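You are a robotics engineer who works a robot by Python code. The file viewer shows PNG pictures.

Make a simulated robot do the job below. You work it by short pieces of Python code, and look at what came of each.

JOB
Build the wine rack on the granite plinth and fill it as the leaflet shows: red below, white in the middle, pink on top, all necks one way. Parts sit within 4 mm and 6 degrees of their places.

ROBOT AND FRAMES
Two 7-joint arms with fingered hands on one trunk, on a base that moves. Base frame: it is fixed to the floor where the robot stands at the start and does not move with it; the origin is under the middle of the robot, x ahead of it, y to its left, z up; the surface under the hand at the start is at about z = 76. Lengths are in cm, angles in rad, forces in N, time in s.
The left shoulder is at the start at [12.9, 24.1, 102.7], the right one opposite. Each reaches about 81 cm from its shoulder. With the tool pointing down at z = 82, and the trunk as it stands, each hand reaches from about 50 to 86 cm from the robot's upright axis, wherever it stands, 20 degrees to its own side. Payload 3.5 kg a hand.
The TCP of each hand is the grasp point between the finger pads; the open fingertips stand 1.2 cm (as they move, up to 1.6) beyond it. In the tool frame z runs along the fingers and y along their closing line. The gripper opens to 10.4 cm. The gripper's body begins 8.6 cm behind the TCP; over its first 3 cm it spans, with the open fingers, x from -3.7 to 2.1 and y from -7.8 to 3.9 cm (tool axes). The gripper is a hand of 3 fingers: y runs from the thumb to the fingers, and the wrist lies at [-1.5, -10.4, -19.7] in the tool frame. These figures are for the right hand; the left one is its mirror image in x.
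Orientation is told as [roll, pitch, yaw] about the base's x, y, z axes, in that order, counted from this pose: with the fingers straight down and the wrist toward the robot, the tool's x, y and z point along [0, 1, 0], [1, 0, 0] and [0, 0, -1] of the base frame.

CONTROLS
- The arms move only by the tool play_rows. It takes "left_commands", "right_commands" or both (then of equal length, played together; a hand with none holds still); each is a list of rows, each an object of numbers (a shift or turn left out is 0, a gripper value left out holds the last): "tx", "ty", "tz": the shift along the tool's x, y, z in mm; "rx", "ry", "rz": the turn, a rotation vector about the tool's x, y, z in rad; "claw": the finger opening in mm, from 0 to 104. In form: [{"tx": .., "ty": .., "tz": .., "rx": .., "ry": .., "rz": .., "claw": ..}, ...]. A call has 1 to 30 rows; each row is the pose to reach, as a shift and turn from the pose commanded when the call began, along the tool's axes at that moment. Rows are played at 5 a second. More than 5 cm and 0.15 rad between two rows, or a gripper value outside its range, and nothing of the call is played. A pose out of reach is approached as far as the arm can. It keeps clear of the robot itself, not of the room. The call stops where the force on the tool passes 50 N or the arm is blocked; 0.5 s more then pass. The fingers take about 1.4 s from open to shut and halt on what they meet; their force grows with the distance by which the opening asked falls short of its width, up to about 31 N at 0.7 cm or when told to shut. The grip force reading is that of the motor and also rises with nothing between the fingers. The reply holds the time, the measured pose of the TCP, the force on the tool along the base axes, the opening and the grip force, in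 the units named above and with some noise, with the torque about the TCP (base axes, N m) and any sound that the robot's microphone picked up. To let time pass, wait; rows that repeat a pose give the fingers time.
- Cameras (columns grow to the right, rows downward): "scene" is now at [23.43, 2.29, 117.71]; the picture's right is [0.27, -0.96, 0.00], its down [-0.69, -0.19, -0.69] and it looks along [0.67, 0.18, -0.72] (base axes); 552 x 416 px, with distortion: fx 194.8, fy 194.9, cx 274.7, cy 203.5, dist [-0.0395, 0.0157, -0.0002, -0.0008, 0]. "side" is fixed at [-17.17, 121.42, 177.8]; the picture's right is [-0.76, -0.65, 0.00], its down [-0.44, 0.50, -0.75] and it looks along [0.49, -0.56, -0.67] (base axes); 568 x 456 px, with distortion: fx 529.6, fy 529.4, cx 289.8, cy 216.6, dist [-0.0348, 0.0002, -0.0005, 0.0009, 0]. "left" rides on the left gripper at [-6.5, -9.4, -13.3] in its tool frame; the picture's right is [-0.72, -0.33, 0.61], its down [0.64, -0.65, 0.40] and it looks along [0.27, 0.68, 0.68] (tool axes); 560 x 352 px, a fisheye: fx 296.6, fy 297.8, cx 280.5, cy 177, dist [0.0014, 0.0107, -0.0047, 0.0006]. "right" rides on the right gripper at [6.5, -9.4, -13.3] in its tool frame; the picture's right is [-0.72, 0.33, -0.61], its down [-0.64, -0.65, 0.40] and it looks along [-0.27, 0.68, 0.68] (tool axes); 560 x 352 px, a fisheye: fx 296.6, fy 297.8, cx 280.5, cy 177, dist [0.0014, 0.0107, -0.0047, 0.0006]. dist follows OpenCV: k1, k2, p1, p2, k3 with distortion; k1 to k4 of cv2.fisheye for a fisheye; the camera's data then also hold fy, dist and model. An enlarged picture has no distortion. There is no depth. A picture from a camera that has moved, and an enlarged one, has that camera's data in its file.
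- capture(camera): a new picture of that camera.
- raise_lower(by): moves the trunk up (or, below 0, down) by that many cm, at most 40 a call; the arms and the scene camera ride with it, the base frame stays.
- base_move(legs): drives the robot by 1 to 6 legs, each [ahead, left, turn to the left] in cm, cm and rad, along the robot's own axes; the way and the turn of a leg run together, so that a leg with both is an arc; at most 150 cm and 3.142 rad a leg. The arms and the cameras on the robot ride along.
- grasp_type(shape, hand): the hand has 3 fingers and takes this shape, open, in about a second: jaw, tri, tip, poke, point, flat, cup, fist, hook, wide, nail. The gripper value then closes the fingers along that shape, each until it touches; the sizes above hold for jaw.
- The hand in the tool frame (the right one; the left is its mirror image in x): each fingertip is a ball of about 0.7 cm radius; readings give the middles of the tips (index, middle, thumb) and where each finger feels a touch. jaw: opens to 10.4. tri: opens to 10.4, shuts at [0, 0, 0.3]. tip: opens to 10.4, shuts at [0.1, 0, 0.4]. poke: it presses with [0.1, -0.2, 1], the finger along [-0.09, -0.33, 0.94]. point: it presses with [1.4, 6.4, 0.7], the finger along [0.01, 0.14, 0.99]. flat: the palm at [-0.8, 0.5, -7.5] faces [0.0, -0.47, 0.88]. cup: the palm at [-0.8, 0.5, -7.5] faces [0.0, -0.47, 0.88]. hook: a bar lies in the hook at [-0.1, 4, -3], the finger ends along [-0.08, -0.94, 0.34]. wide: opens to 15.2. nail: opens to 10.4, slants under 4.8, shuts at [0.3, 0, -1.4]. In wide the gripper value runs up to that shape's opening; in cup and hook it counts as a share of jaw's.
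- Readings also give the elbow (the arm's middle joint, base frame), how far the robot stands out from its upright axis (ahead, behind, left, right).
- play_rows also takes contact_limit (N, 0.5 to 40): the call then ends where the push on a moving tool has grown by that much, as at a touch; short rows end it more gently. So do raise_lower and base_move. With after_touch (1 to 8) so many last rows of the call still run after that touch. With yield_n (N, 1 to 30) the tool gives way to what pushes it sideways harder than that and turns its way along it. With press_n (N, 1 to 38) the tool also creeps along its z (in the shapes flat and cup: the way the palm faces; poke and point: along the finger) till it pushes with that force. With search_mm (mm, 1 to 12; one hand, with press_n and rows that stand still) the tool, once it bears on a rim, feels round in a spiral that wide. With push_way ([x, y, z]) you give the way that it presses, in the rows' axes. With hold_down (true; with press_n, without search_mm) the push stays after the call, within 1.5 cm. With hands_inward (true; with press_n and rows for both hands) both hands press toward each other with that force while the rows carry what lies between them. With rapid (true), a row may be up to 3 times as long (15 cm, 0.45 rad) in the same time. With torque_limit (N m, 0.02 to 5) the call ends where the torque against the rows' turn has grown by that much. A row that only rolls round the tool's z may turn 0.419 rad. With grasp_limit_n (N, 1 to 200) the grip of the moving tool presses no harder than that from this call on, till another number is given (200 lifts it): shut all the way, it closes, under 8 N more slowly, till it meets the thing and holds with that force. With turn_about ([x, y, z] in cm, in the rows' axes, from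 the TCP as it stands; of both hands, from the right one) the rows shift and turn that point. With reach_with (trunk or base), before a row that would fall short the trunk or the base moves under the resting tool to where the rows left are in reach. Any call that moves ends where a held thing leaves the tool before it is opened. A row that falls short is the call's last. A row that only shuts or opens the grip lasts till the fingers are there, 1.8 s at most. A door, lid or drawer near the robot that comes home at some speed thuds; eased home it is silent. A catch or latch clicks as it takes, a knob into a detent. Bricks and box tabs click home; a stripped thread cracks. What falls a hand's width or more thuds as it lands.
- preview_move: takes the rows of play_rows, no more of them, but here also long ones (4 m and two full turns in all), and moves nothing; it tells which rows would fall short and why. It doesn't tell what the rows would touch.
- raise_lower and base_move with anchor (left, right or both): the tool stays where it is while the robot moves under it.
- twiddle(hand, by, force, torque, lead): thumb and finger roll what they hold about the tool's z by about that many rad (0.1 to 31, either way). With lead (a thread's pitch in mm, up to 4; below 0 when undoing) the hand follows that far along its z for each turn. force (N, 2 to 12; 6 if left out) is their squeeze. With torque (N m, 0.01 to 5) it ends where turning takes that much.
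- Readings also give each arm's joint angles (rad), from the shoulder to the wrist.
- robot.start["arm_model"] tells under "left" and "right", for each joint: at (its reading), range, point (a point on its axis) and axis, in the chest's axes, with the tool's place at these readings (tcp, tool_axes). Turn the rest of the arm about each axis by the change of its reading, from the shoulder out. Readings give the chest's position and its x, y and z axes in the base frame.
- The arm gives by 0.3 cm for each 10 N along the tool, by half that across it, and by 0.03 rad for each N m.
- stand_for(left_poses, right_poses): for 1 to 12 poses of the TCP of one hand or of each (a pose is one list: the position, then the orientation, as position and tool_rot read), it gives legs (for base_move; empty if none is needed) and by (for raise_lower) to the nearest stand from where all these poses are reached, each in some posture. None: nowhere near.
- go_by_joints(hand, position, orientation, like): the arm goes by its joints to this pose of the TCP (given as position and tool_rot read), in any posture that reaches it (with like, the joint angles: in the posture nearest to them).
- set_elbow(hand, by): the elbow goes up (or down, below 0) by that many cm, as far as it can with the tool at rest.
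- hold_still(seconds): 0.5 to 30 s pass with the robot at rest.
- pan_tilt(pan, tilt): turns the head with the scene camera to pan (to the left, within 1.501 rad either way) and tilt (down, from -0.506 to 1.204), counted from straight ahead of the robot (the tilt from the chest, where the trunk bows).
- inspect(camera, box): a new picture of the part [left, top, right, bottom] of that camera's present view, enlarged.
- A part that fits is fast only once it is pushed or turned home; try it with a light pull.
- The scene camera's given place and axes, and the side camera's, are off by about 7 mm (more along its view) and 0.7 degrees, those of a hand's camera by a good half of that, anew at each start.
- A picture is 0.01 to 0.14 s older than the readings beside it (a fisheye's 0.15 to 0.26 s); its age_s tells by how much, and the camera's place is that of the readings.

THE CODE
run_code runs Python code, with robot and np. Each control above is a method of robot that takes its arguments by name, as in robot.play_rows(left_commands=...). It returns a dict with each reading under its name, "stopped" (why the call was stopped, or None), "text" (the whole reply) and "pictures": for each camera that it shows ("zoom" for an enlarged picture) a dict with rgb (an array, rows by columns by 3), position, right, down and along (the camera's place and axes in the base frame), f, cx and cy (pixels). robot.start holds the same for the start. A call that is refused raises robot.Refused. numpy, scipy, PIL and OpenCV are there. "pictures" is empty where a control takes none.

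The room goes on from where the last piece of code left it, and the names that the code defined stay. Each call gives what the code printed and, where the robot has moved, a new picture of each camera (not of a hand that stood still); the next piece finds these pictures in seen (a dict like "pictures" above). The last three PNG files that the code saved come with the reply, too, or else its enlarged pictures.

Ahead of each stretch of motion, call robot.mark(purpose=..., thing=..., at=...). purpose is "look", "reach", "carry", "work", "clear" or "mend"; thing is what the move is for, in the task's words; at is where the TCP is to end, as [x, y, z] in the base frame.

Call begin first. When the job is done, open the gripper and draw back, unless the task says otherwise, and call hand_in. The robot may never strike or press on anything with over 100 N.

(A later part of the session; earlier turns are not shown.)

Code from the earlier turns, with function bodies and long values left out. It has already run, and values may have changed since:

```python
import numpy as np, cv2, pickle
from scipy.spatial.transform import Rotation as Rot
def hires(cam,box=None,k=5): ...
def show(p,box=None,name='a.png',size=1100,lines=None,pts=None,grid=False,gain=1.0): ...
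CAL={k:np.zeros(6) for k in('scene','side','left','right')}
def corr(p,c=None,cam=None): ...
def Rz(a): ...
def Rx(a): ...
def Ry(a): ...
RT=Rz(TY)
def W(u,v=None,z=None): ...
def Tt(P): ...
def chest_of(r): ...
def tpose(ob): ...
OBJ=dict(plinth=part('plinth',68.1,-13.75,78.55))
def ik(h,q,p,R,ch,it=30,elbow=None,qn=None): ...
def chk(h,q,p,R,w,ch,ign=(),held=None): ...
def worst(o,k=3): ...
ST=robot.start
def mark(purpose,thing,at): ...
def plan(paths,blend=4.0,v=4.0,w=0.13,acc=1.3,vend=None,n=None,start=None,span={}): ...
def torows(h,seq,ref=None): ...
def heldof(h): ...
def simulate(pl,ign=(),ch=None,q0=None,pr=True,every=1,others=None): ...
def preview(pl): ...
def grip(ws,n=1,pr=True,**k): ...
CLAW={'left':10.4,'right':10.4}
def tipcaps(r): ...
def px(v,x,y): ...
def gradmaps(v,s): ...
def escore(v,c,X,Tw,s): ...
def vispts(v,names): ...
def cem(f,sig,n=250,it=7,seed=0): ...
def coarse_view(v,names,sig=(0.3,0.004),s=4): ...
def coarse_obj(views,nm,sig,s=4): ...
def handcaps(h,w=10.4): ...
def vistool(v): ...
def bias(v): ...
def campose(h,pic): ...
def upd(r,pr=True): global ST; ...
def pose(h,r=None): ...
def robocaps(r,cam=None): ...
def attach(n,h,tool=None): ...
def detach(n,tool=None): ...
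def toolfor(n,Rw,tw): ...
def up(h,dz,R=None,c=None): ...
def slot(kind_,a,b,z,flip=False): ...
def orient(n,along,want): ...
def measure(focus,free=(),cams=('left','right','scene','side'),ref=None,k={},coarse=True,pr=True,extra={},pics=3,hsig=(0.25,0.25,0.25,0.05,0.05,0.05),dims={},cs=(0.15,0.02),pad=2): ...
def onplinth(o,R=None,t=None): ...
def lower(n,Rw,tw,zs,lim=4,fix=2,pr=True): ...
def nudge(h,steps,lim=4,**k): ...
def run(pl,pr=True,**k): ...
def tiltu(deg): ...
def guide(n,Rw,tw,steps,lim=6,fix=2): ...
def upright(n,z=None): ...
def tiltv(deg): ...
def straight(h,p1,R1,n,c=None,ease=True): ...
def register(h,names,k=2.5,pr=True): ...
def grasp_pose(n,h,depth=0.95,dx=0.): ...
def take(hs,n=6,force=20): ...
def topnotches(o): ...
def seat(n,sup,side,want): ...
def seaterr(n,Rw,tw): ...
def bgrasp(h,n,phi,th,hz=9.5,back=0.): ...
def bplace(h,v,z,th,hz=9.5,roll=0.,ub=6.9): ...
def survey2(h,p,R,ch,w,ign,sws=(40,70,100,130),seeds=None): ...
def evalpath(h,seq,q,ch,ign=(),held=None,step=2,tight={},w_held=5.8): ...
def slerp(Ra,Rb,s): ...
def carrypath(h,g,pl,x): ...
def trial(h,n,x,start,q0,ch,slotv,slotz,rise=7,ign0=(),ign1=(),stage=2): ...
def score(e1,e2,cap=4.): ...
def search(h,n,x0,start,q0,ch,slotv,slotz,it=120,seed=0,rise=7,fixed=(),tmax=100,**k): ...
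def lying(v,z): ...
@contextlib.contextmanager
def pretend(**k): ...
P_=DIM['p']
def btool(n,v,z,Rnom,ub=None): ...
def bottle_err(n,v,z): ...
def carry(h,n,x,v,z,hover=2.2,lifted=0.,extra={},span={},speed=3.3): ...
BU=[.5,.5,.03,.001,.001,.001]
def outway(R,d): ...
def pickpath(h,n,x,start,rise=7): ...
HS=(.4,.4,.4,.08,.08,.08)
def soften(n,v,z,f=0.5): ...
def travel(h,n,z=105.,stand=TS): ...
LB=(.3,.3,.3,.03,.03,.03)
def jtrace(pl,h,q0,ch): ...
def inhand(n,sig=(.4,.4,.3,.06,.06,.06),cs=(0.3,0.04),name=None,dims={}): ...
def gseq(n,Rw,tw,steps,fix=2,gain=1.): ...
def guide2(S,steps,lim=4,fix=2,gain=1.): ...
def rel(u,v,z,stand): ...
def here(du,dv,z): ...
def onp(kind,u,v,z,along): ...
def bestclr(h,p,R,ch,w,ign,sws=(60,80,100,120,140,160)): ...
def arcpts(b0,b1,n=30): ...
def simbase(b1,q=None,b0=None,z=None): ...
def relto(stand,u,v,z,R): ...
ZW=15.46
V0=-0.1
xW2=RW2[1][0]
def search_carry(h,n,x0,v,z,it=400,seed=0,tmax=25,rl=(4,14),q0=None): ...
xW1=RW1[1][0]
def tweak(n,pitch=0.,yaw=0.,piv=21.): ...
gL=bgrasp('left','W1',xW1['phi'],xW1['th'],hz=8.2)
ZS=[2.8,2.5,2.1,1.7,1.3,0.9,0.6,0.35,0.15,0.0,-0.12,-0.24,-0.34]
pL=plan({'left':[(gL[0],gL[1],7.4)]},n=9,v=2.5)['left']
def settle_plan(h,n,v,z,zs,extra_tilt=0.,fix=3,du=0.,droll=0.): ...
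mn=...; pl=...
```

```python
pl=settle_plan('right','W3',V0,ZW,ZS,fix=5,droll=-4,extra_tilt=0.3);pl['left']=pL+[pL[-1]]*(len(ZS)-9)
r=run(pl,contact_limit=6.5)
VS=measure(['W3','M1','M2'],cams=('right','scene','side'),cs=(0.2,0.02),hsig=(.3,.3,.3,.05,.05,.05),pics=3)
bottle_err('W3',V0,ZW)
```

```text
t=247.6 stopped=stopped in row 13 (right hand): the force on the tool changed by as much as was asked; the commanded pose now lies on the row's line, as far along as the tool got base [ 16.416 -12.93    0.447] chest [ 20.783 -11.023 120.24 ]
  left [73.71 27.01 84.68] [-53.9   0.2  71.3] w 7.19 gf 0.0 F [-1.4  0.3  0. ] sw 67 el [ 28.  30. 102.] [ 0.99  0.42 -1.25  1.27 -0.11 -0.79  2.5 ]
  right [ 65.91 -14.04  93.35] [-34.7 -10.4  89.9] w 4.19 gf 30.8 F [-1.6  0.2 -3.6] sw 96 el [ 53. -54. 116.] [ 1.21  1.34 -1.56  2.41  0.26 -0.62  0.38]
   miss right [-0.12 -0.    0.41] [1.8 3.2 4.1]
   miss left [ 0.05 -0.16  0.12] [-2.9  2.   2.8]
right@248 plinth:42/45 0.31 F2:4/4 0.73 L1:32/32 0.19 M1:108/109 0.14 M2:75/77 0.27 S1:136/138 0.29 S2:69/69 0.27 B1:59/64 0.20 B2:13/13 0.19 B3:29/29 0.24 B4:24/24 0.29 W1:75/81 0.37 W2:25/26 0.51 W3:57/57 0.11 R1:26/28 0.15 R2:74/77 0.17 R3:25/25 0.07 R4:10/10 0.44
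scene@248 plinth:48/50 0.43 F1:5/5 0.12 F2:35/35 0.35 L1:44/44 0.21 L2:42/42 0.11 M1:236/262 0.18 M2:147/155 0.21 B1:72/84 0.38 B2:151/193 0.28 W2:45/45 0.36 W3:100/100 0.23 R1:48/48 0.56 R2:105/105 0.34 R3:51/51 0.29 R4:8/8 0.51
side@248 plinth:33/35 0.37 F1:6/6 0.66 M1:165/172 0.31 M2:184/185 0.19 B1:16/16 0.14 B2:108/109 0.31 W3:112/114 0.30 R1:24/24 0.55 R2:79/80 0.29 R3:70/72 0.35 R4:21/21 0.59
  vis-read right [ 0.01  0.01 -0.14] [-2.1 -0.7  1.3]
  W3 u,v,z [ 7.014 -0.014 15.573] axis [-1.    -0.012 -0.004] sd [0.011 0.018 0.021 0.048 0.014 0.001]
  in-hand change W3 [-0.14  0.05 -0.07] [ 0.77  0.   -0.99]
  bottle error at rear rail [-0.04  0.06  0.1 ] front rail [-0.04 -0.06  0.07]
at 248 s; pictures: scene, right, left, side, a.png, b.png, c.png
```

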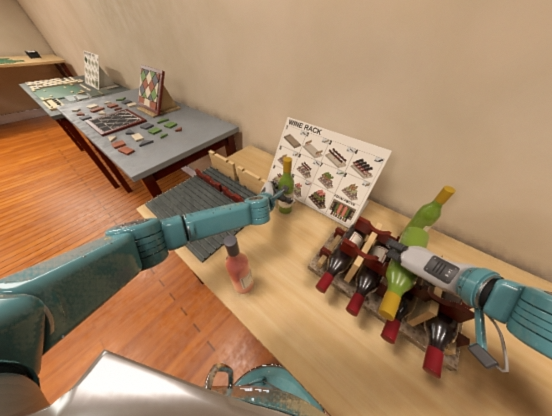

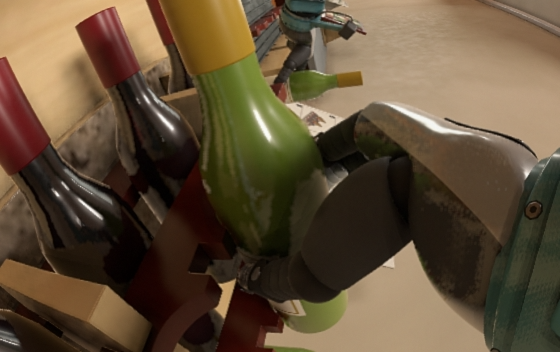

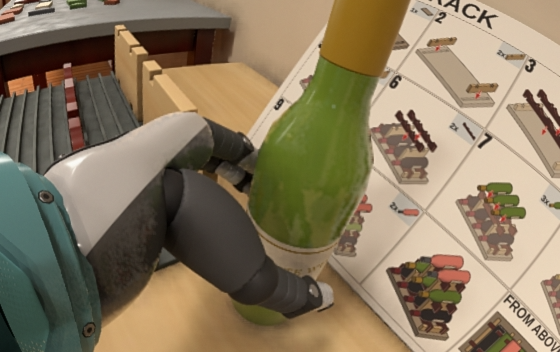

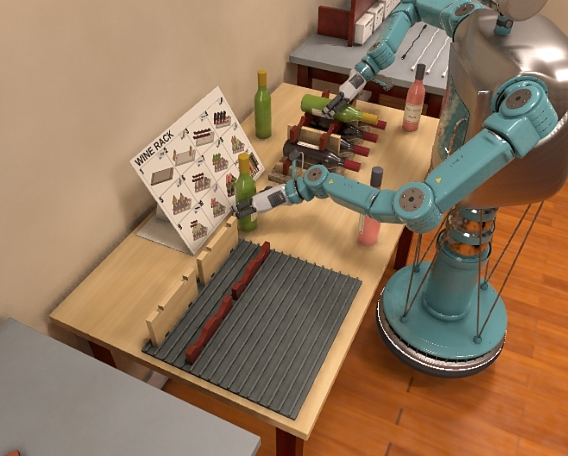

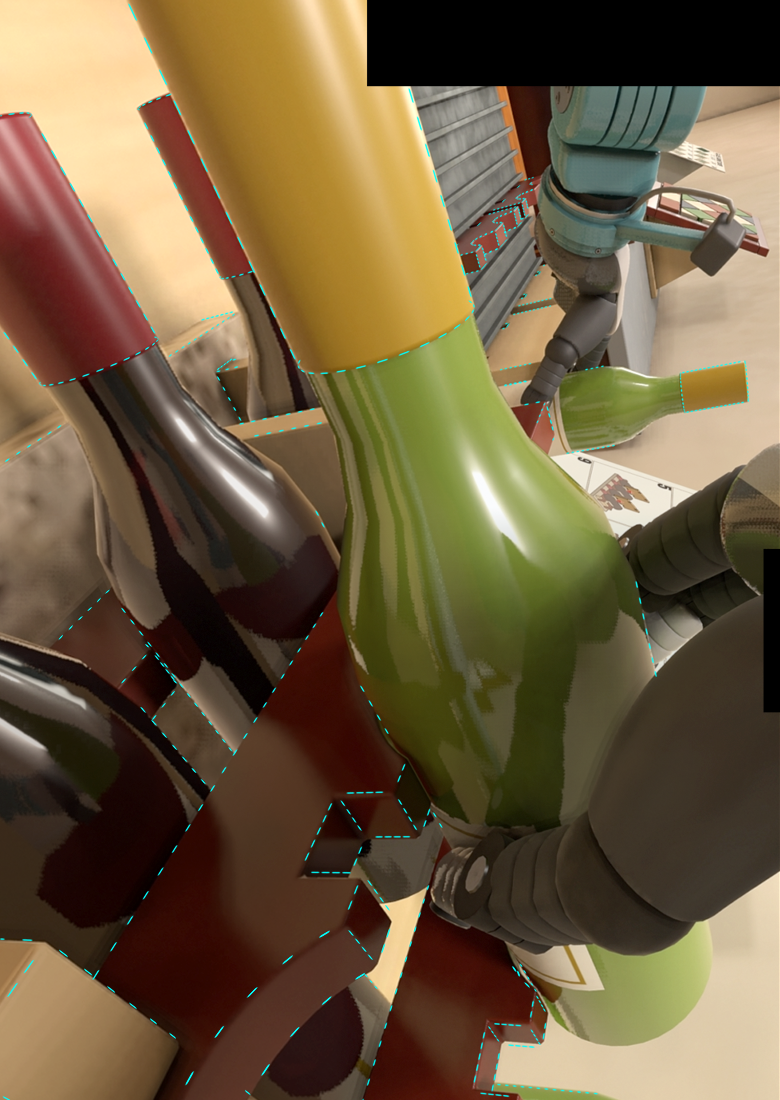

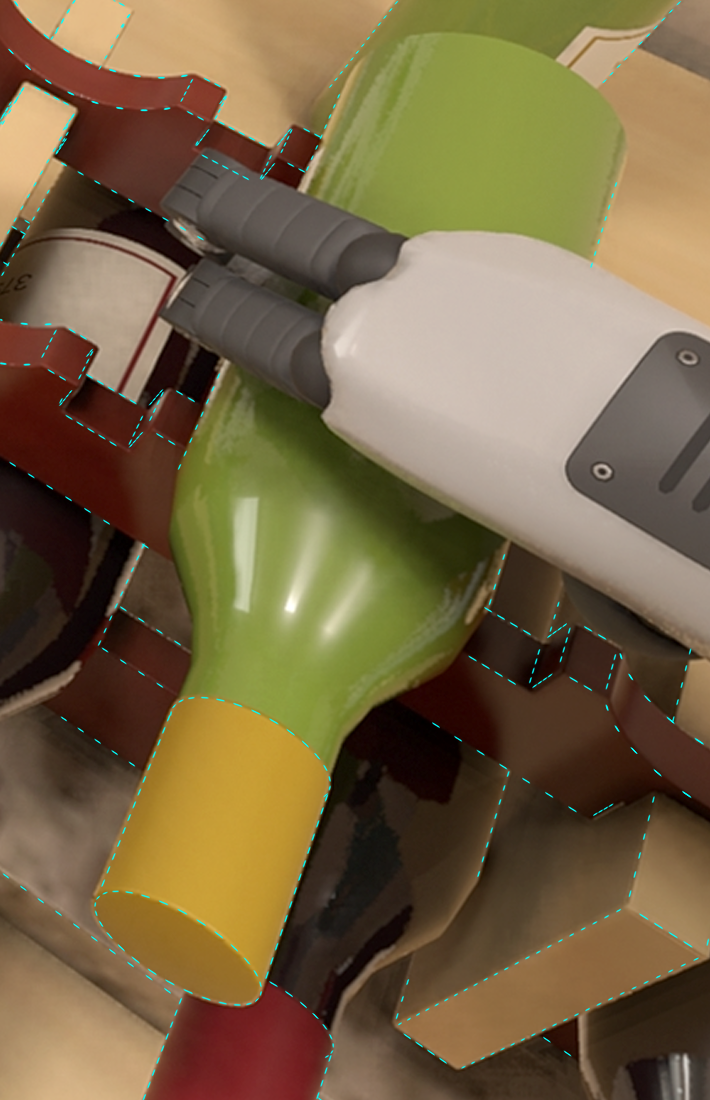

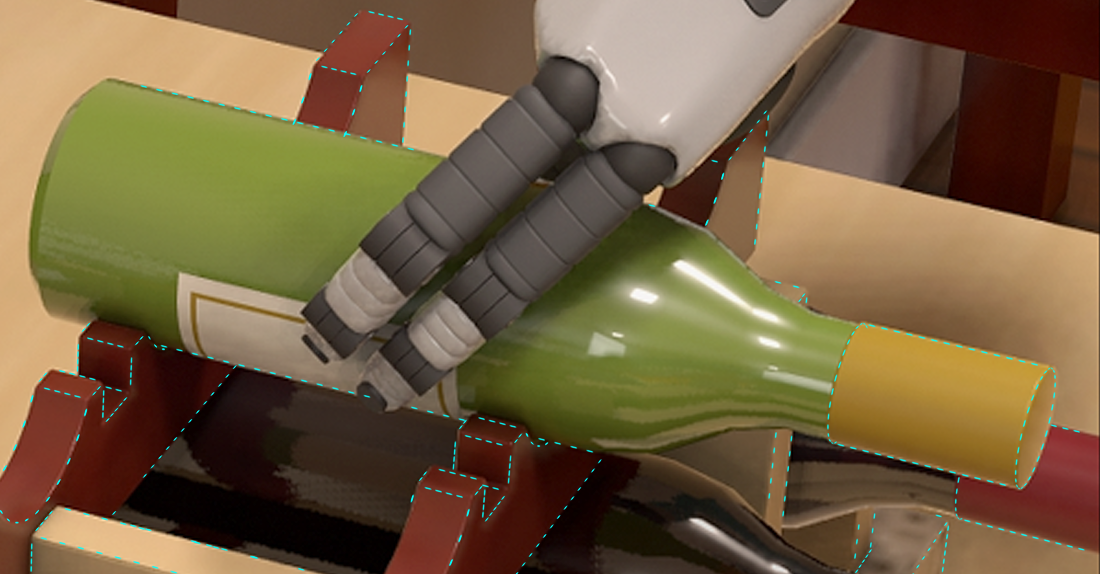

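```python
detach('W3')
VS=measure(['W1','B3'],free=['W1'],cams=('left',),extra={'W1':[.02,.02,.02,.001,.001,.001]},cs=(0.02,0.001),pics=0)
print(Tt(pose('left')[0]-bgrasp('left','W1',xW1['phi'],xW1['th'],hz=8.2)[0]))
mark('clear','white bottle',pose('right')[0]+[0,0,8])
r=grip({'right':6.9,'left':0},n=2,grasp_limit_n=200)
if r['left_grip_force']<28: r=grip({'left':0},grasp_limit_n=200)
attach('W1','left')
VS=measure(['W1'],cams=('left','scene','side'),hsig=(.4,.4,.4,.05,.05,.05),cs=(0.3,0.03),pics=0)
VS=measure(['W3'],free=['W3'],cams=('right','scene','side'),cs=(0.2,0.02),extra={'W3':LB},pics=0)
bottle_err('W3',V0,ZW)
p0,Ra=pose('right');stR=(p0+outway(Ra,7),Ra,6.9);qs,_=ik('right',ST['right_joint angles'],stR[0],stR[1],chest_of(ST));print(qs.round(2))
RW2=[]
with pretend(W1=lying(V0+P_,ZW)):
    for seed,x0 in enumerate([xW2,dict(xW2,phi=90,th=24,v1=[6,-10,14.]),dict(xW2,phi=95,th=22,v1=[6,-12,10.])]):
        RW2.append(search('right','W2',dict(x0,roll=10.),stR,qs,chest_of(ST),V0-P_,ZW,it=450,rise=0,seed=seed,tmax=25))
```

```text
left@248 B3:94/95 0.13 B4:165/167 0.19 W1:67/68 0.17
  vis-read left [-0.01  0.11 -0.16] [0.7 1.8 0.5]
  W1 u,v,z [ 5.897 41.175 -2.182] axis [0.    0.004 1.   ] sd [0.018 0.019 0.016 0.001 0.001 0.001]
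[-0.065 -0.132  0.042]
t=249.2 stopped=None base [ 16.416 -12.93    0.447] chest [ 20.754 -11.015 120.25 ]
  left [73.68 27.02 84.69] [-53.9   0.2  71.2] w 4.53 gf 31.2 F [0.3 0.7 0.8] sw 67 el [ 28.  30. 102.] [ 0.99  0.42 -1.25  1.27 -0.1  -0.79  2.5 ]
  right [ 65.88 -14.15  93.28] [-34.7 -10.4  90.1] w 6.97 gf 0.0 F [ 0.8 -0.9 -0.1] sw 96 el [ 53. -54. 116.] [ 1.21  1.34 -1.56  2.41  0.26 -0.62  0.38]
   tips right [[0.62, 4.23, 0.43], [-1.1, 4.15, 0.4], [-0.05, -4.29, 0.29]] []
   tips left [[-0.6, 3.33, 0.38], [1.11, 3.27, 0.39], [0.05, -3.29, 0.27]] [('left_touch', [[-0.49, 2.88, 0.33], [0.96, 2.94, 0.5], [-0.06, -2.84, 0.32]])]
left@249 W1:63/63 0.08
scene@249 W1:97/100 0.18
side@249 B3:22/22 0.18 W1:106/110 0.22
  vis-read left [ 0.    0.02 -0.02] [-0.4 -0.2  0.2]
  W1 u,v,z [ 5.814 41.14  -2.093] axis [-0.002  0.     1.   ] sd [0.057 0.055 0.046 0.002 0.002 0.05 ]
  in-hand change W1 [-0.05 -0.08 -0.12] [ 3.4  -0.05  2.78]
right@249 plinth:28/29 0.31 F2:4/4 0.44 L1:12/12 0.13 M1:105/105 0.16 M2:52/52 0.25 S1:134/134 0.36 S2:67/67 0.26 B1:10/12 0.24 B2:13/13 0.32 B3:29/29 0.14 B4:24/24 0.16 W2:13/13 0.22 W3:50/51 0.18 R1:23/25 0.09 R2:30/31 0.12 R3:10/10 0.02
scene@249 plinth:4/4 0.20 L1:11/11 0.62 M1:88/95 0.25 M2:53/56 0.21 B1:53/60 0.52 B2:8/8 0.08 W2:21/22 0.17 W3:98/98 0.18 R2:8/8 0.30 R3:21/21 0.19
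side@249 M1:68/73 0.22 M2:118/118 0.17 B1:15/15 0.22 W3:110/111 0.27 R4:4/4 0.37
  vis-read right [ 0.01  0.09 -0.03] [-1.4 -2.1  0.4]
  W3 u,v,z [ 7.006 -0.091 15.559] axis [-1.    -0.003 -0.002] sd [0.012 0.021 0.029 0.029 0.009 0.001]
  bottle error at rear rail [-0.04  0.    0.1 ] front rail [-0.04 -0.03  0.08]
[ 1.41  1.46 -1.5   2.5   0.66 -0.66  0.16]
W2 right score 5.3 {'phi': 91.19, 'th': 25.16, 'v1': [11.01, 0.93, 18.19], 's1': 0.9, 'lift': 4.64, 'over': 5.49, 's2': 0.8, 'v2': [-4.86, -6.67, 6.43], 'r2': [0.03, 0.17, -0.22], 'roll': 13.0}
    {'ok': np.True_, 'err': 0.01, 'q': [0.87, 0.74, -0.91, 0.76, 2.71, -0.52, -0.48], 'clr': 3.47, 'who': 'th3-W2@27/28', 'dq': 0.16, 'rows': 28, 'mg': 0.16, 'mgp': 0.01, 'sw': 76.13}
    {'ok': np.True_, 'err': 0.01, 'q': [0.91, 1.67, -1.25, 2.3, 1.33, -0.22, -0.56], 'clr': 2.97, 'who': 'load-M1@19/20', 'dq': 0.17, 'rows': 20, 'mg': 0.22, 'mgp': 0.16, 'sw': 106.86}
W2 right score 4.9 {'phi': 88.68, 'th': 35.77, 'v1': [5.52, -10.8, 16.98], 's1': 0.69, 'lift': 8.71, 'over': 5.0, 's2': 0.52, 'v2': [1.57, -3.71, 2.2], 'r2': [-0.08, -0.13, 0.04], 'roll': 13.0}
    {'ok': np.True_, 'err': 0.01, 'q': [1.02, 0.88, -1.27, 1.0, 2.61, -0.23, -0.22], 'clr': 3.45, 'who': 'wrist-M2@24/25', 'dq': 0.18, 'rows': 25, 'mg': 0.26, 'mgp': 0.01, 'sw': 91.65}
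    {'ok': np.True_, 'err': 0.01, 'q': [2.06, 1.75, -2.42, 2.39, 0.6, -0.29, -0.09], 'clr': 2.97, 'who': 'load-M1@20/21', 'dq': 0.18, 'rows': 21, 'mg': 0.12, 'mgp': 0.08, 'sw': 99.87}
W2 right score 5.3 {'phi': 88.2, 'th': 29.52, 'v1': [10.29, -1.78, 12.74], 's1': 0.78, 'lift': 3.0, 'over': 6.43, 's2': 0.71, 'v2': [3.5, -3.92, 2.35], 'r2': [-0.21, 0.29, -0.2], 'roll': 13.0}
    {'ok': np.True_, 'err': 0.01, 'q': [0.87, 0.82, -1.01, 0.93, 2.64, -0.33, -0.35], 'clr': 3.47, 'who': 'th3-W2@24/25', 'dq': 0.15, 'rows': 25, 'mg': 0.22, 'mgp': 0.01, 'sw': 81.52}
    {'ok': np.True_, 'err': 0.01, 'q': [1.49, 1.68, -1.83, 2.34, 0.97, -0.23, -0.3], 'clr': 2.97, 'who': 'load-M1@20/21', 'dq': 0.17, 'rows': 21, 'mg': 0.17, 'mgp': 0.13, 'sw': 104.38}
at 249 s; pictures: scene, right, left, side, 1802_zoom.png, 1803_zoom.png, 1805_zoom.png
```

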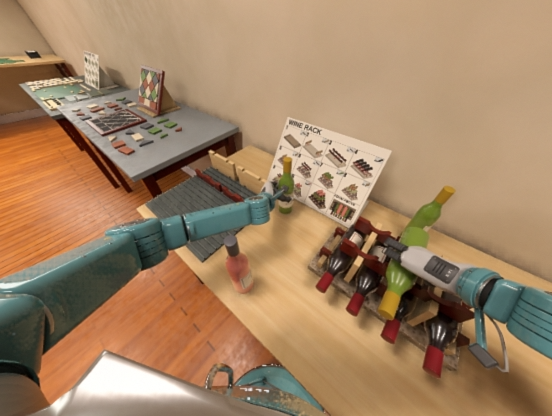

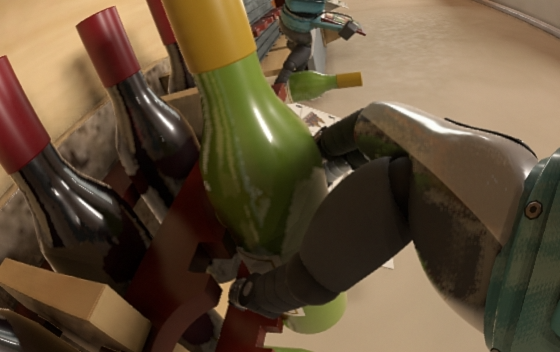

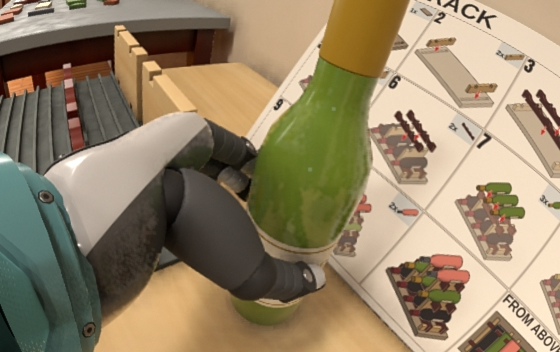

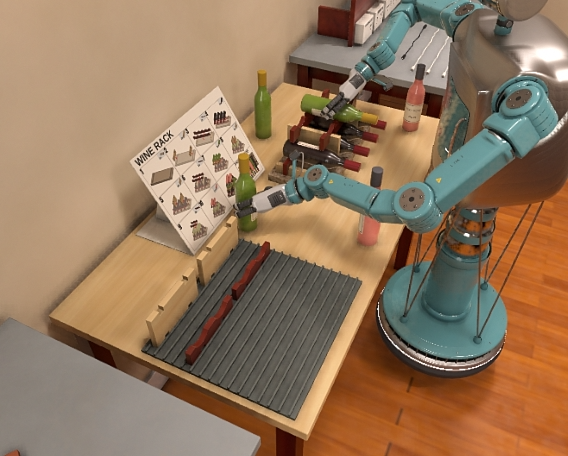

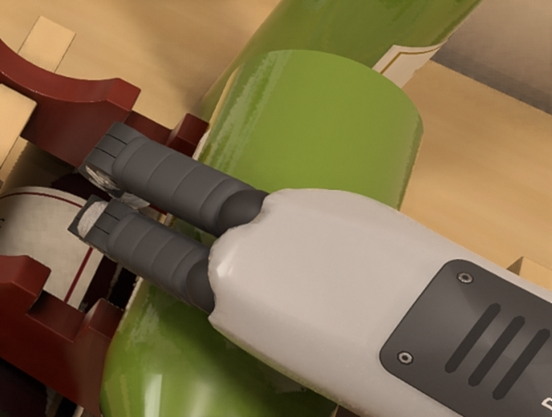

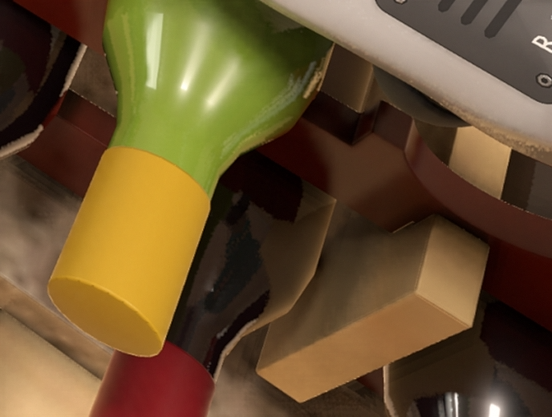

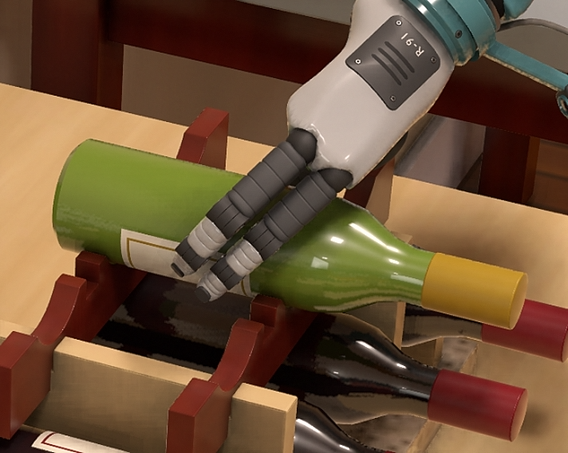

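```python
bgrasp.__defaults__=(8.25,0.)
stR=(p0+outway(Ra,7)+W(3.5,0,0),tiltv(0)@Ra,6.9);qs,_=ik('right',ST['right_joint angles'],stR[0],stR[1],chest_of(ST));print(qs.round(2))
RW2b=[]
with pretend(W1=lying(V0+P_,ZW)):
    for seed,k in enumerate((0,2)):
        RW2b.append(search('right','W2',dict(RW2[k][0],roll=10.),stR,qs,chest_of(ST),V0-P_,ZW,it=450,rise=0,seed=seed+7,tmax=22))
xW2=max(RW2b,key=lambda z:score(*z[1]))[0]
C1=[search_carry('left','W1',dict(xW1,roll=10.,v2=v2,lift=7.),V0+P_,ZW,seed=s,it=450,rl=(7,11),tmax=18) for s,v2 in enumerate(([-4,0,8.],[-2,3,6.]))]
xW1=max(C1,key=lambda z:z[0])[1]
wp,gR=pickpath('right','W2',xW2,stR,rise=0)
pl,gp=carry('left','W1',xW1,V0+P_,ZW,hover=2.9,extra={'right':[stR]+wp},span={'right':(0,0.97),'left':(0.0,1)})
q,mn,er=simulate(pl);print(sorted([(float(round(d[0],1)),k,d[1]) for k,d in mn.items()])[:22]);print(mn[('l','r')],mn[('r','body')]);preview(pl)
pl2=plan({'right':[gR]},start={'right':pl['right'][-1]},v=2.5);simulate(pl2,q0=q,ign=('W2',));
```

```text
[ 1.46  1.42 -1.52  2.37  0.79 -0.59  0.03]
W2 right score 6.1 {'phi': 90.43, 'th': 27.0, 'v1': [11.01, 0.93, 18.19], 's1': 0.9, 'lift': 3.74, 'over': 6.67, 's2': 0.7, 'v2': [1.83, -4.92, 5.33], 'r2': [0.03, 0.17, -0.22], 'roll': 13.0}
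    {'ok': np.True_, 'err': 0.01, 'q': [0.86, 0.77, -0.93, 0.81, 2.67, -0.46, -0.43], 'clr': 3.47, 'who': 'th3-W2@27/28', 'dq': 0.15, 'rows': 28, 'mg': 0.2, 'mgp': 0.14, 'sw': 77.36}
    {'ok': np.True_, 'err': 0.01, 'q': [1.09, 1.67, -1.43, 2.32, 1.16, -0.21, -0.43], 'clr': 2.97, 'who': 'load-M1@19/20', 'dq': 0.18, 'rows': 20, 'mg': 0.2, 'mgp': 0.16, 'sw': 106.33}
W2 right score 6.1 {'phi': 88.2, 'th': 29.13, 'v1': [11.17, 0.98, 11.99], 's1': 0.78, 'lift': 3.0, 'over': 6.03, 's2': 0.66, 'v2': [3.5, -3.92, 2.35], 'r2': [-0.25, 0.23, -0.11], 'roll': 13.0}
    {'ok': np.True_, 'err': 0.01, 'q': [0.86, 0.81, -0.98, 0.92, 2.62, -0.34, -0.34], 'clr': 3.32, 'who': 'th3-W2@14/25', 'dq': 0.15, 'rows': 25, 'mg': 0.25, 'mgp': 0.14, 'sw': 79.86}
    {'ok': np.True_, 'err': 0.01, 'q': [1.39, 1.68, -1.74, 2.34, 0.99, -0.23, -0.31], 'clr': 2.97, 'who': 'load-M1@20/21', 'dq': 0.17, 'rows': 21, 'mg': 0.18, 'mgp': 0.14, 'sw': 104.96}
W1 score 2.68 {'phi': -18.89, 'th': 36.0, 'v1': [3.39, 18.13, 14.09], 's1': 1.0, 'lift': 4.0, 'over': 5.83, 's2': 0.23, 'v2': [-1.75, -3.86, 9.17], 'r2': [0.24, 0.34, -0.3], 'roll': 9.07, 'cw': 7.4} 
    {'ok': np.True_, 'err': 0.01, 'q': [1.88, 0.07, -2.19, 1.55, 0.54, 0.05, 0.46], 'clr': 3.04, 'who': 'load-tray@0/27', 'dq': 0.11, 'rows': 27, 'mg': 0.38, 'mgp': 0.36, 'sw': 123.33}
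W1 score 2.76 {'phi': -18.89, 'th': 36.0, 'v1': [3.39, 18.13, 14.09], 's1': 1.0, 'lift': 4.0, 'over': 5.01, 's2': 0.25, 'v2': [-1.2, 2.58, 10.06], 'r2': [0.08, 0.16, -0.06], 'roll': 11.0, 'cw': 7.4} 
    {'ok': np.True_, 'err': 0.0, 'q': [1.82, 0.11, -2.13, 1.55, 0.0, 0.06, 0.95], 'clr': 3.04, 'who': 'load-tray@0/26', 'dq': 0.12, 'rows': 26, 'mg': 0.44, 'mgp': 0.43, 'sw': 118.53}
rows 31 | r.th3-W3 0.5@0, l.load-table 0.7@0, r.idx3-W3 1.5@2, r.th2-M1 1.6@0, l.mid1-B3 2.0@0, l.load-M1 2.2@30, l.load-M2 2.2@30, l.idx3-W3 2.3@30, r.th3-M1 3.0@1
   left ikerr 0.01 end [ 1.91  0.11 -2.14  1.58  0.03  0.07  0.99] sw 121 margin [1.02 0.52 0.43 0.57 2.6  0.97 0.51] maxstep 0.11
   right ikerr 0.01 end [ 0.84  0.93 -0.92  0.89  2.69 -0.53 -0.38] sw 82 margin [1.39 1.14 1.01 0.11 0.17 1.4  2.6 ] maxstep 0.23
[(0.5, ('r.th3', 'W3'), 0), (0.7, ('l.load', 'table'), 0), (1.5, ('r.idx3', 'W3'), 2), (1.6, ('r.th2', 'M1'), 0), (2.0, ('l.mid1', 'B3'), 0), (2.2, ('l.load', 'M1'), 30), (2.2, ('l.load', 'M2'), 30), (2.3, ('l.idx3', 'W3'), 30), (3.0, ('l.load', 'tray'), 0), (3.0, ('r.th3', 'M1'), 1), (3.1, ('l.fore', 'P1'), 4), (3.2, ('l.load', 'W3'), 30), (3.3, ('l.load', 'B2'), 30), (3.5, ('r.th3', 'B1'), 0), (3.6, ('r.idx3', 'W2'), 26), (3.7, ('l.th3', 'M1'), 30), (3.8, ('r.th3', 'W2'), 22), (3.9, ('r.mid1', 'wall'), 20), (4.3, ('r.upper', 'P2'), 30), (4.4, ('r.idx3', 'B2'), 0), (4.5, ('r.th3', 'R3'), 0), (4.6, ('l.mid2', 'B3'), 2)]
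(np.float64(19.1134322706581), 30) (np.float64(13.529105102762827), 0)
preview: every row is in reach
left fingertips at the last pose, as now bent (base frame): [[66.3, 9.8, 96.7], [67.6, 10.3, 97.7], [64.9, 16.2, 95.9]]
right fingertips at the last pose, as now bent (base frame): [[97.8, 4.9, 88.1], [98.0, 4.2, 86.6], [89.8, 2.2, 87.6]]
rows 5 | r.upper-P2 3.5@3, r.mid1-wall 4.2@0, r.fore-M2 4.4@4, r.wrist-R4 4.7@4, r.wrist-M2 4.9@3, r.wrist-L2 6.6@4, r.mid3-table 6.6@4, r.cuff-B1 7.0@4, r.wrist-F1 7.1@4
   right ikerr 0.01 end [ 0.86  0.77 -0.93  0.81  2.67 -0.46 -0.43] sw 77 margin [1.99 1.17 1.63 0.78 0.17 1.48 2.57] maxstep 0.05
at 249 s; pictures: scene, side
```

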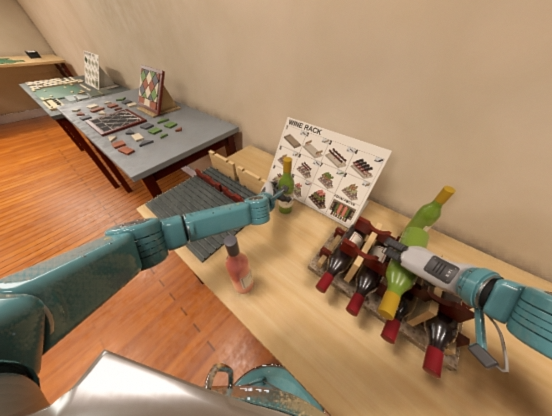

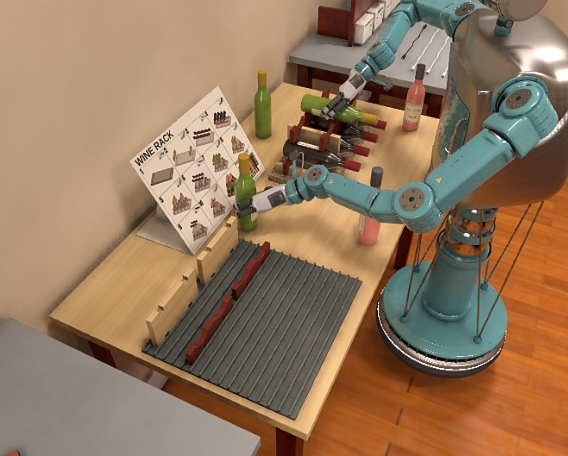

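```python
pl,gp=carry('left','W1',xW1,V0+P_,ZW,hover=2.9,extra={'right':[stR]+wp},span={'right':(0,1),'left':(0.0,1)});print(len(pl['left']))
mark('carry','white bottle',gp[0])
r=run(pl)
VS=measure(['W1','M1','M2'],cams=('left','scene','side'),cs=(0.3,0.07),hsig=HS)
bottle_err('W1',V0+P_,ZW)
print(ST['left_fingertips'],ST.get('left_touch'))
```

```text
31
t=256.6 stopped=None base [ 16.416 -12.93    0.447] chest [ 20.802 -11.028 120.25 ]
  left [66.64 -5.39 96.61] [ 36.3 -10.9 -89.9] w 4.36 gf 30.5 F [ 0.3 -0.7 -6.4] sw 121 el [ 39.  25. 125.] [ 1.91  0.11 -2.14  1.58  0.09  0.07  0.94]
  right [ 91.26 -22.96  87.69] [63.2 -0.2  0.1] w 7.95 gf 0.1 F [-0.4 -0.4  0.2] sw 72 el [ 55. -46. 104.] [ 0.74  0.88 -0.68  0.9   2.43 -0.57 -0.26]
   miss left [ 0.1   0.06 -0.05] [ 1.  -3.6 -2.2]
   miss right [ 0.06 -0.07 -0.02] [ 3.  -4.  -5.5]
left@257 plinth:57/58 0.15 F1:5/5 0.49 F2:46/46 0.39 L1:3/3 0.39 L2:30/30 0.12 M1:103/105 0.20 M2:71/89 0.15 B1:3/3 0.30 B2:107/123 0.25 W1:67/69 0.17 W2:4/5 0.50 W3:5/5 0.07 R1:47/47 0.31 R2:79/81 0.20 R3:56/60 0.18 R4:9/12 0.44
scene@257 plinth:49/49 0.36 F1:6/8 0.23 F2:35/35 0.35 L1:18/18 0.28 L2:37/37 0.14 M1:195/208 0.24 M2:126/128 0.22 B1:123/130 0.24 B2:4/4 0.99 W1:90/94 0.30 W2:62/64 0.36 W3:133/138 0.24 R1:24/24 0.56 R2:80/81 0.25 R3:63/63 0.28 R4:21/22 0.39
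side@257 plinth:34/35 0.17 M1:86/86 0.39 M2:80/81 0.20 B2:107/109 0.21 W1:64/74 0.30 W3:10/10 0.02 R1:24/24 0.52 R2:77/79 0.31 R3:34/34 0.19 R4:7/7 0.37
  vis-read left [0.18 0.11 0.01] [-1.   2.   8.1]
  W1 u,v,z [ 7.173  8.66  17.766] axis [-0.999 -0.005  0.043] sd [0.015 0.032 0.031 0.077 0.023 0.004]
  in-hand change W1 [-0.46 -0.14  0.35] [-7.36 -2.51 -6.17]
  bottle error at rear rail [0.13 0.24 2.4 ] front rail [0.13 0.19 2.82]
[[-0.68, 3.1, 0.41], [0.98, 3.19, 0.44], [-0.21, -3.42, 0.23]] [[-0.65, 2.88, 0.29], [0.91, 2.8, 0.51], [-0.21, -2.97, 0.36]]
at 257 s; pictures: scene, right, left, side, a.png, b.png, c.png
```

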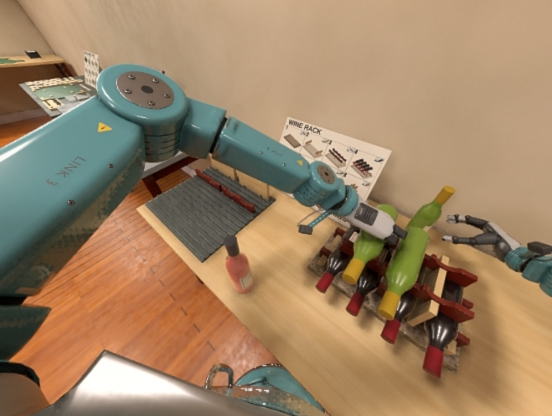

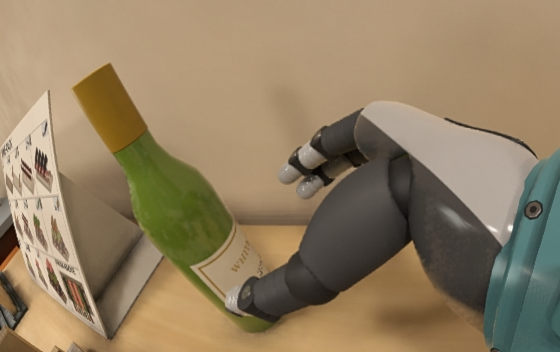

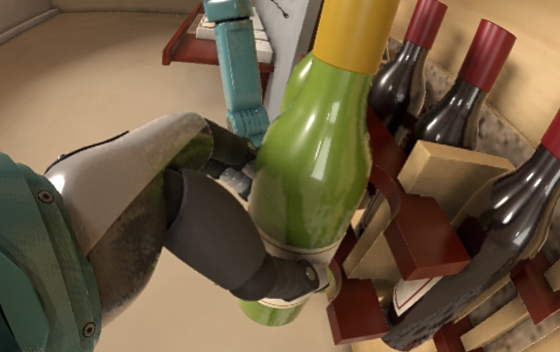

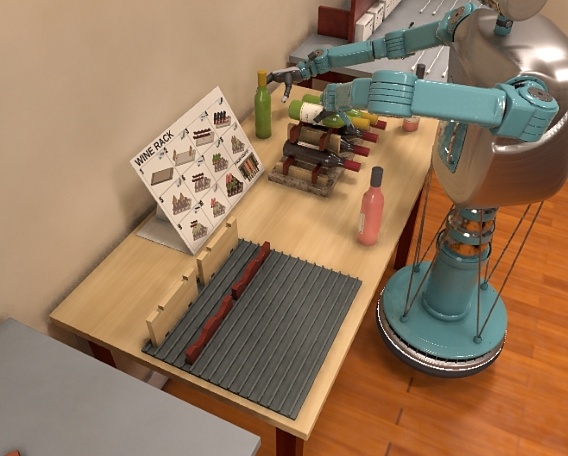

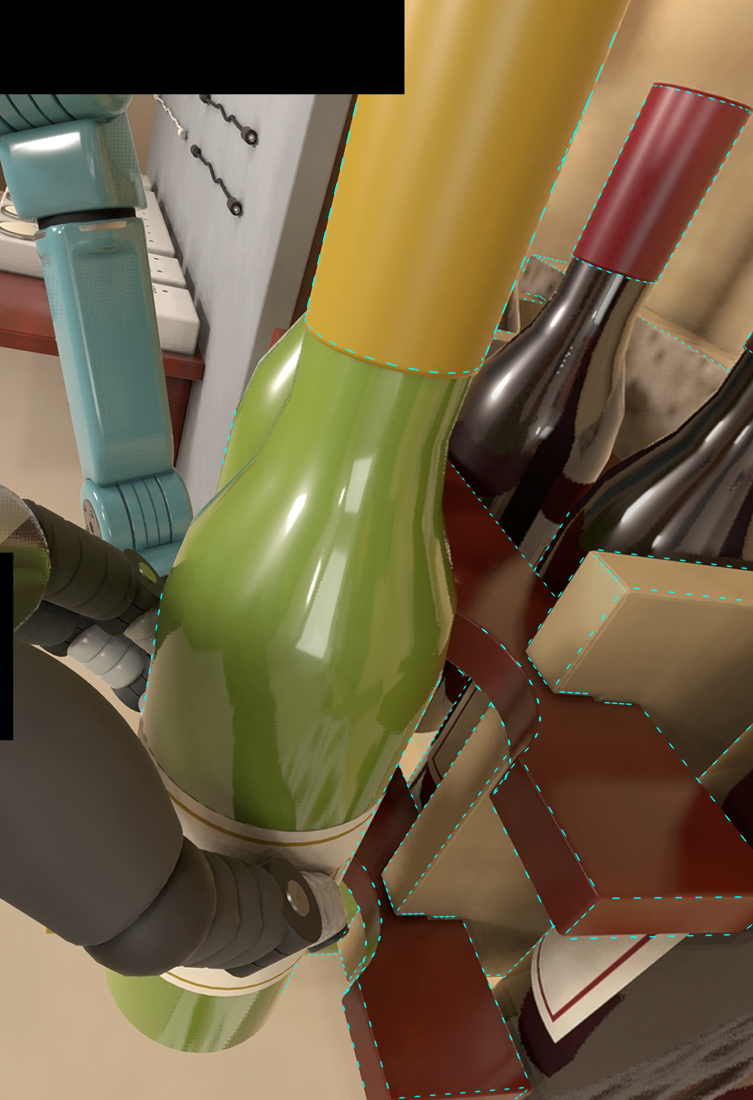

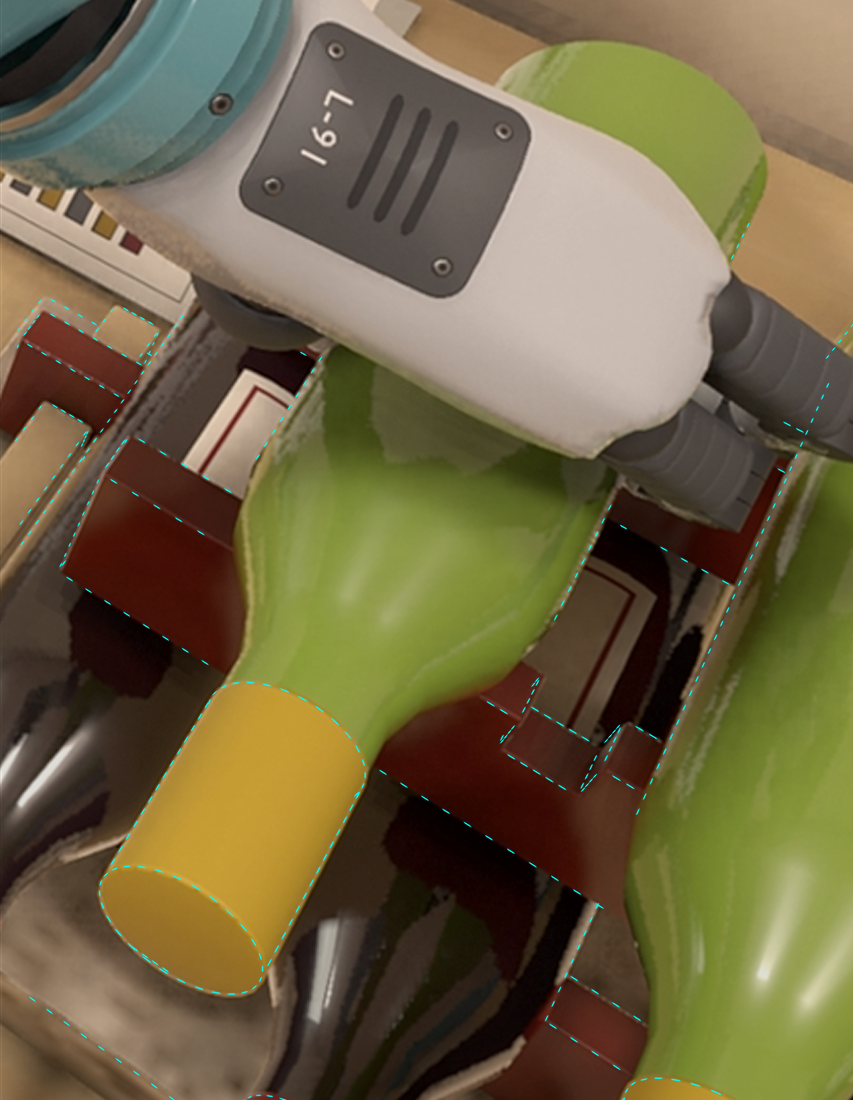

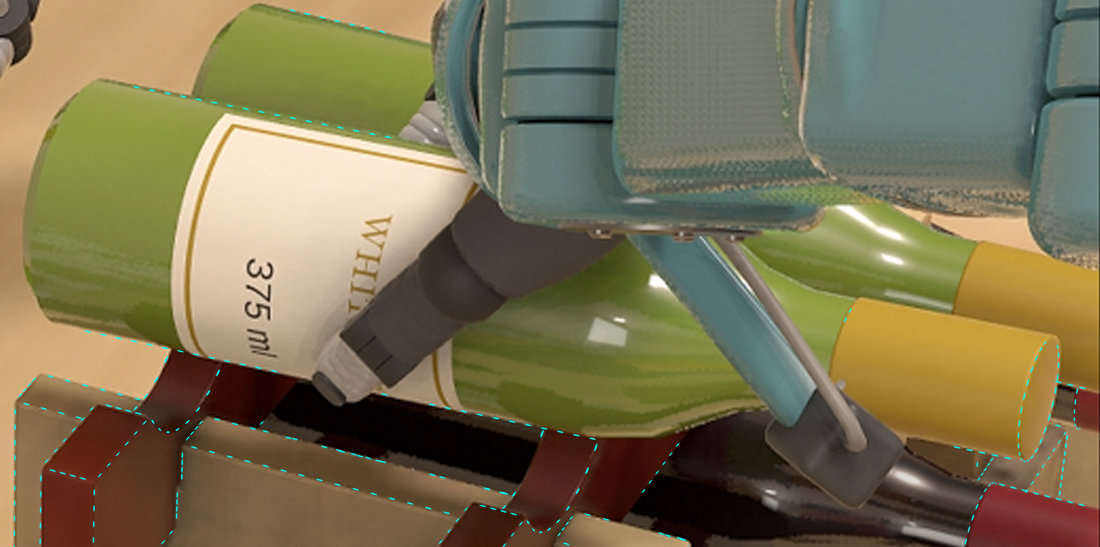

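```python
VS=measure(['W2'],free=['W2'],cams=('right','scene','side'),extra={'W2':BU},cs=(0.2,0.001),pics=1)
print(tpose(OBJ['W2']).round(2))
gR=bgrasp('right','W2',xW2['phi'],xW2['th'],hz=8.15)
ZS=[2.3,1.9,1.5,1.1,0.75,0.5,0.3,0.15,0.02,-0.1,-0.2]
for dr in (0,-3):
    pl=settle_plan('left','W1',V0+P_,ZW+0.06,ZS,fix=3,droll=dr)
    pR=plan({'right':[(gR[0],gR[1],8.0)]},n=8,v=2.5)['right'];pl['right']=pR+[pR[-1]]*(len(ZS)-8)
    q,mn,er=simulate(pl)
    o=chk('left',q['left'],pl['left'][-1][0]+[0,0,0.2],pl['left'][-1][1],6.6,chest_of(ST),());print('open',worst(o,4))
v=hires('side',[370,0,480,140],6);c=corr(v,CAL['side']);show(c,[0,0,v['rgb'].shape[1],v['rgb'].shape[0]],name='b.png',size=900);
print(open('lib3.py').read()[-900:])
```

```text
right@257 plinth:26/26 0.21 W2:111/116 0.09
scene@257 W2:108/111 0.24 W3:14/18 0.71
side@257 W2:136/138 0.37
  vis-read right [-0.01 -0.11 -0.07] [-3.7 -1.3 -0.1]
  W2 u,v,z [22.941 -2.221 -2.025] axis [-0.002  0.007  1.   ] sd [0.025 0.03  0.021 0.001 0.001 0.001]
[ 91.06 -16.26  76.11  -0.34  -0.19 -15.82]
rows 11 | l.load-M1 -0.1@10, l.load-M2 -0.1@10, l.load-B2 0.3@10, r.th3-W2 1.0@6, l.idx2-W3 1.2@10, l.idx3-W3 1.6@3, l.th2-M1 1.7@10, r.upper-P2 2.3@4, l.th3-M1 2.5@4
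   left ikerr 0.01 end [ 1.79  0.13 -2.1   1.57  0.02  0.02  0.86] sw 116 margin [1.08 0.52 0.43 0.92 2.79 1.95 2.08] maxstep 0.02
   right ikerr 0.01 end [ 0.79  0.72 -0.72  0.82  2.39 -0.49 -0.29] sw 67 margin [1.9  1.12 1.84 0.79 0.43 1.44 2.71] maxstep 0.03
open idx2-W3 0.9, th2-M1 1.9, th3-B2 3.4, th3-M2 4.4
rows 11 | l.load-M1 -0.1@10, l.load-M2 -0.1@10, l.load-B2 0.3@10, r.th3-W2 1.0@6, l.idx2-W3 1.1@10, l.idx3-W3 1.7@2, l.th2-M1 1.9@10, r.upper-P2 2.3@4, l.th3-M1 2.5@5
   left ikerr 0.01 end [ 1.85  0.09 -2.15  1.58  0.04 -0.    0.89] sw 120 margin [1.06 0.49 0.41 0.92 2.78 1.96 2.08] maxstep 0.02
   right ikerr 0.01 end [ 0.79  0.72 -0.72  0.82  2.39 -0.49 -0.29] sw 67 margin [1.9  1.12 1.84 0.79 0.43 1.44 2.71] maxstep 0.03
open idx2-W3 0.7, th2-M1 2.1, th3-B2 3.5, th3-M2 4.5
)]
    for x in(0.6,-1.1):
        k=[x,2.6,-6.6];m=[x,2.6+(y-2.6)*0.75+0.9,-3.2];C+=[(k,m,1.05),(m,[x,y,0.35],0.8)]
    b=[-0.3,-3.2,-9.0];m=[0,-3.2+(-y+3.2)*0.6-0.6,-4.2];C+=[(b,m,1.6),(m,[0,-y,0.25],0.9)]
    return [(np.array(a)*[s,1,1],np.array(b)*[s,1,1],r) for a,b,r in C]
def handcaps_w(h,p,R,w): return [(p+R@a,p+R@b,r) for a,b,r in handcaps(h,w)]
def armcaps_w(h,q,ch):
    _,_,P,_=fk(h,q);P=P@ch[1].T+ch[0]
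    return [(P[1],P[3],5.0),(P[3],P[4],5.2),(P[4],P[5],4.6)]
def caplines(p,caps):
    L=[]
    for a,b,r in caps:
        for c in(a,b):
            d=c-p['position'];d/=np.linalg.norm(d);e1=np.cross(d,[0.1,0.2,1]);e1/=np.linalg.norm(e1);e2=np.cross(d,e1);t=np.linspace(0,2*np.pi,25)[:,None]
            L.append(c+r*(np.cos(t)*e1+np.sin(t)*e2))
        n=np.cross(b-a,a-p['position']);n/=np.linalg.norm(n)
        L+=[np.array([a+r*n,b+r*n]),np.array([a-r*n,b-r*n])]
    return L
at 257 s; pictures: a.png, b.png
```

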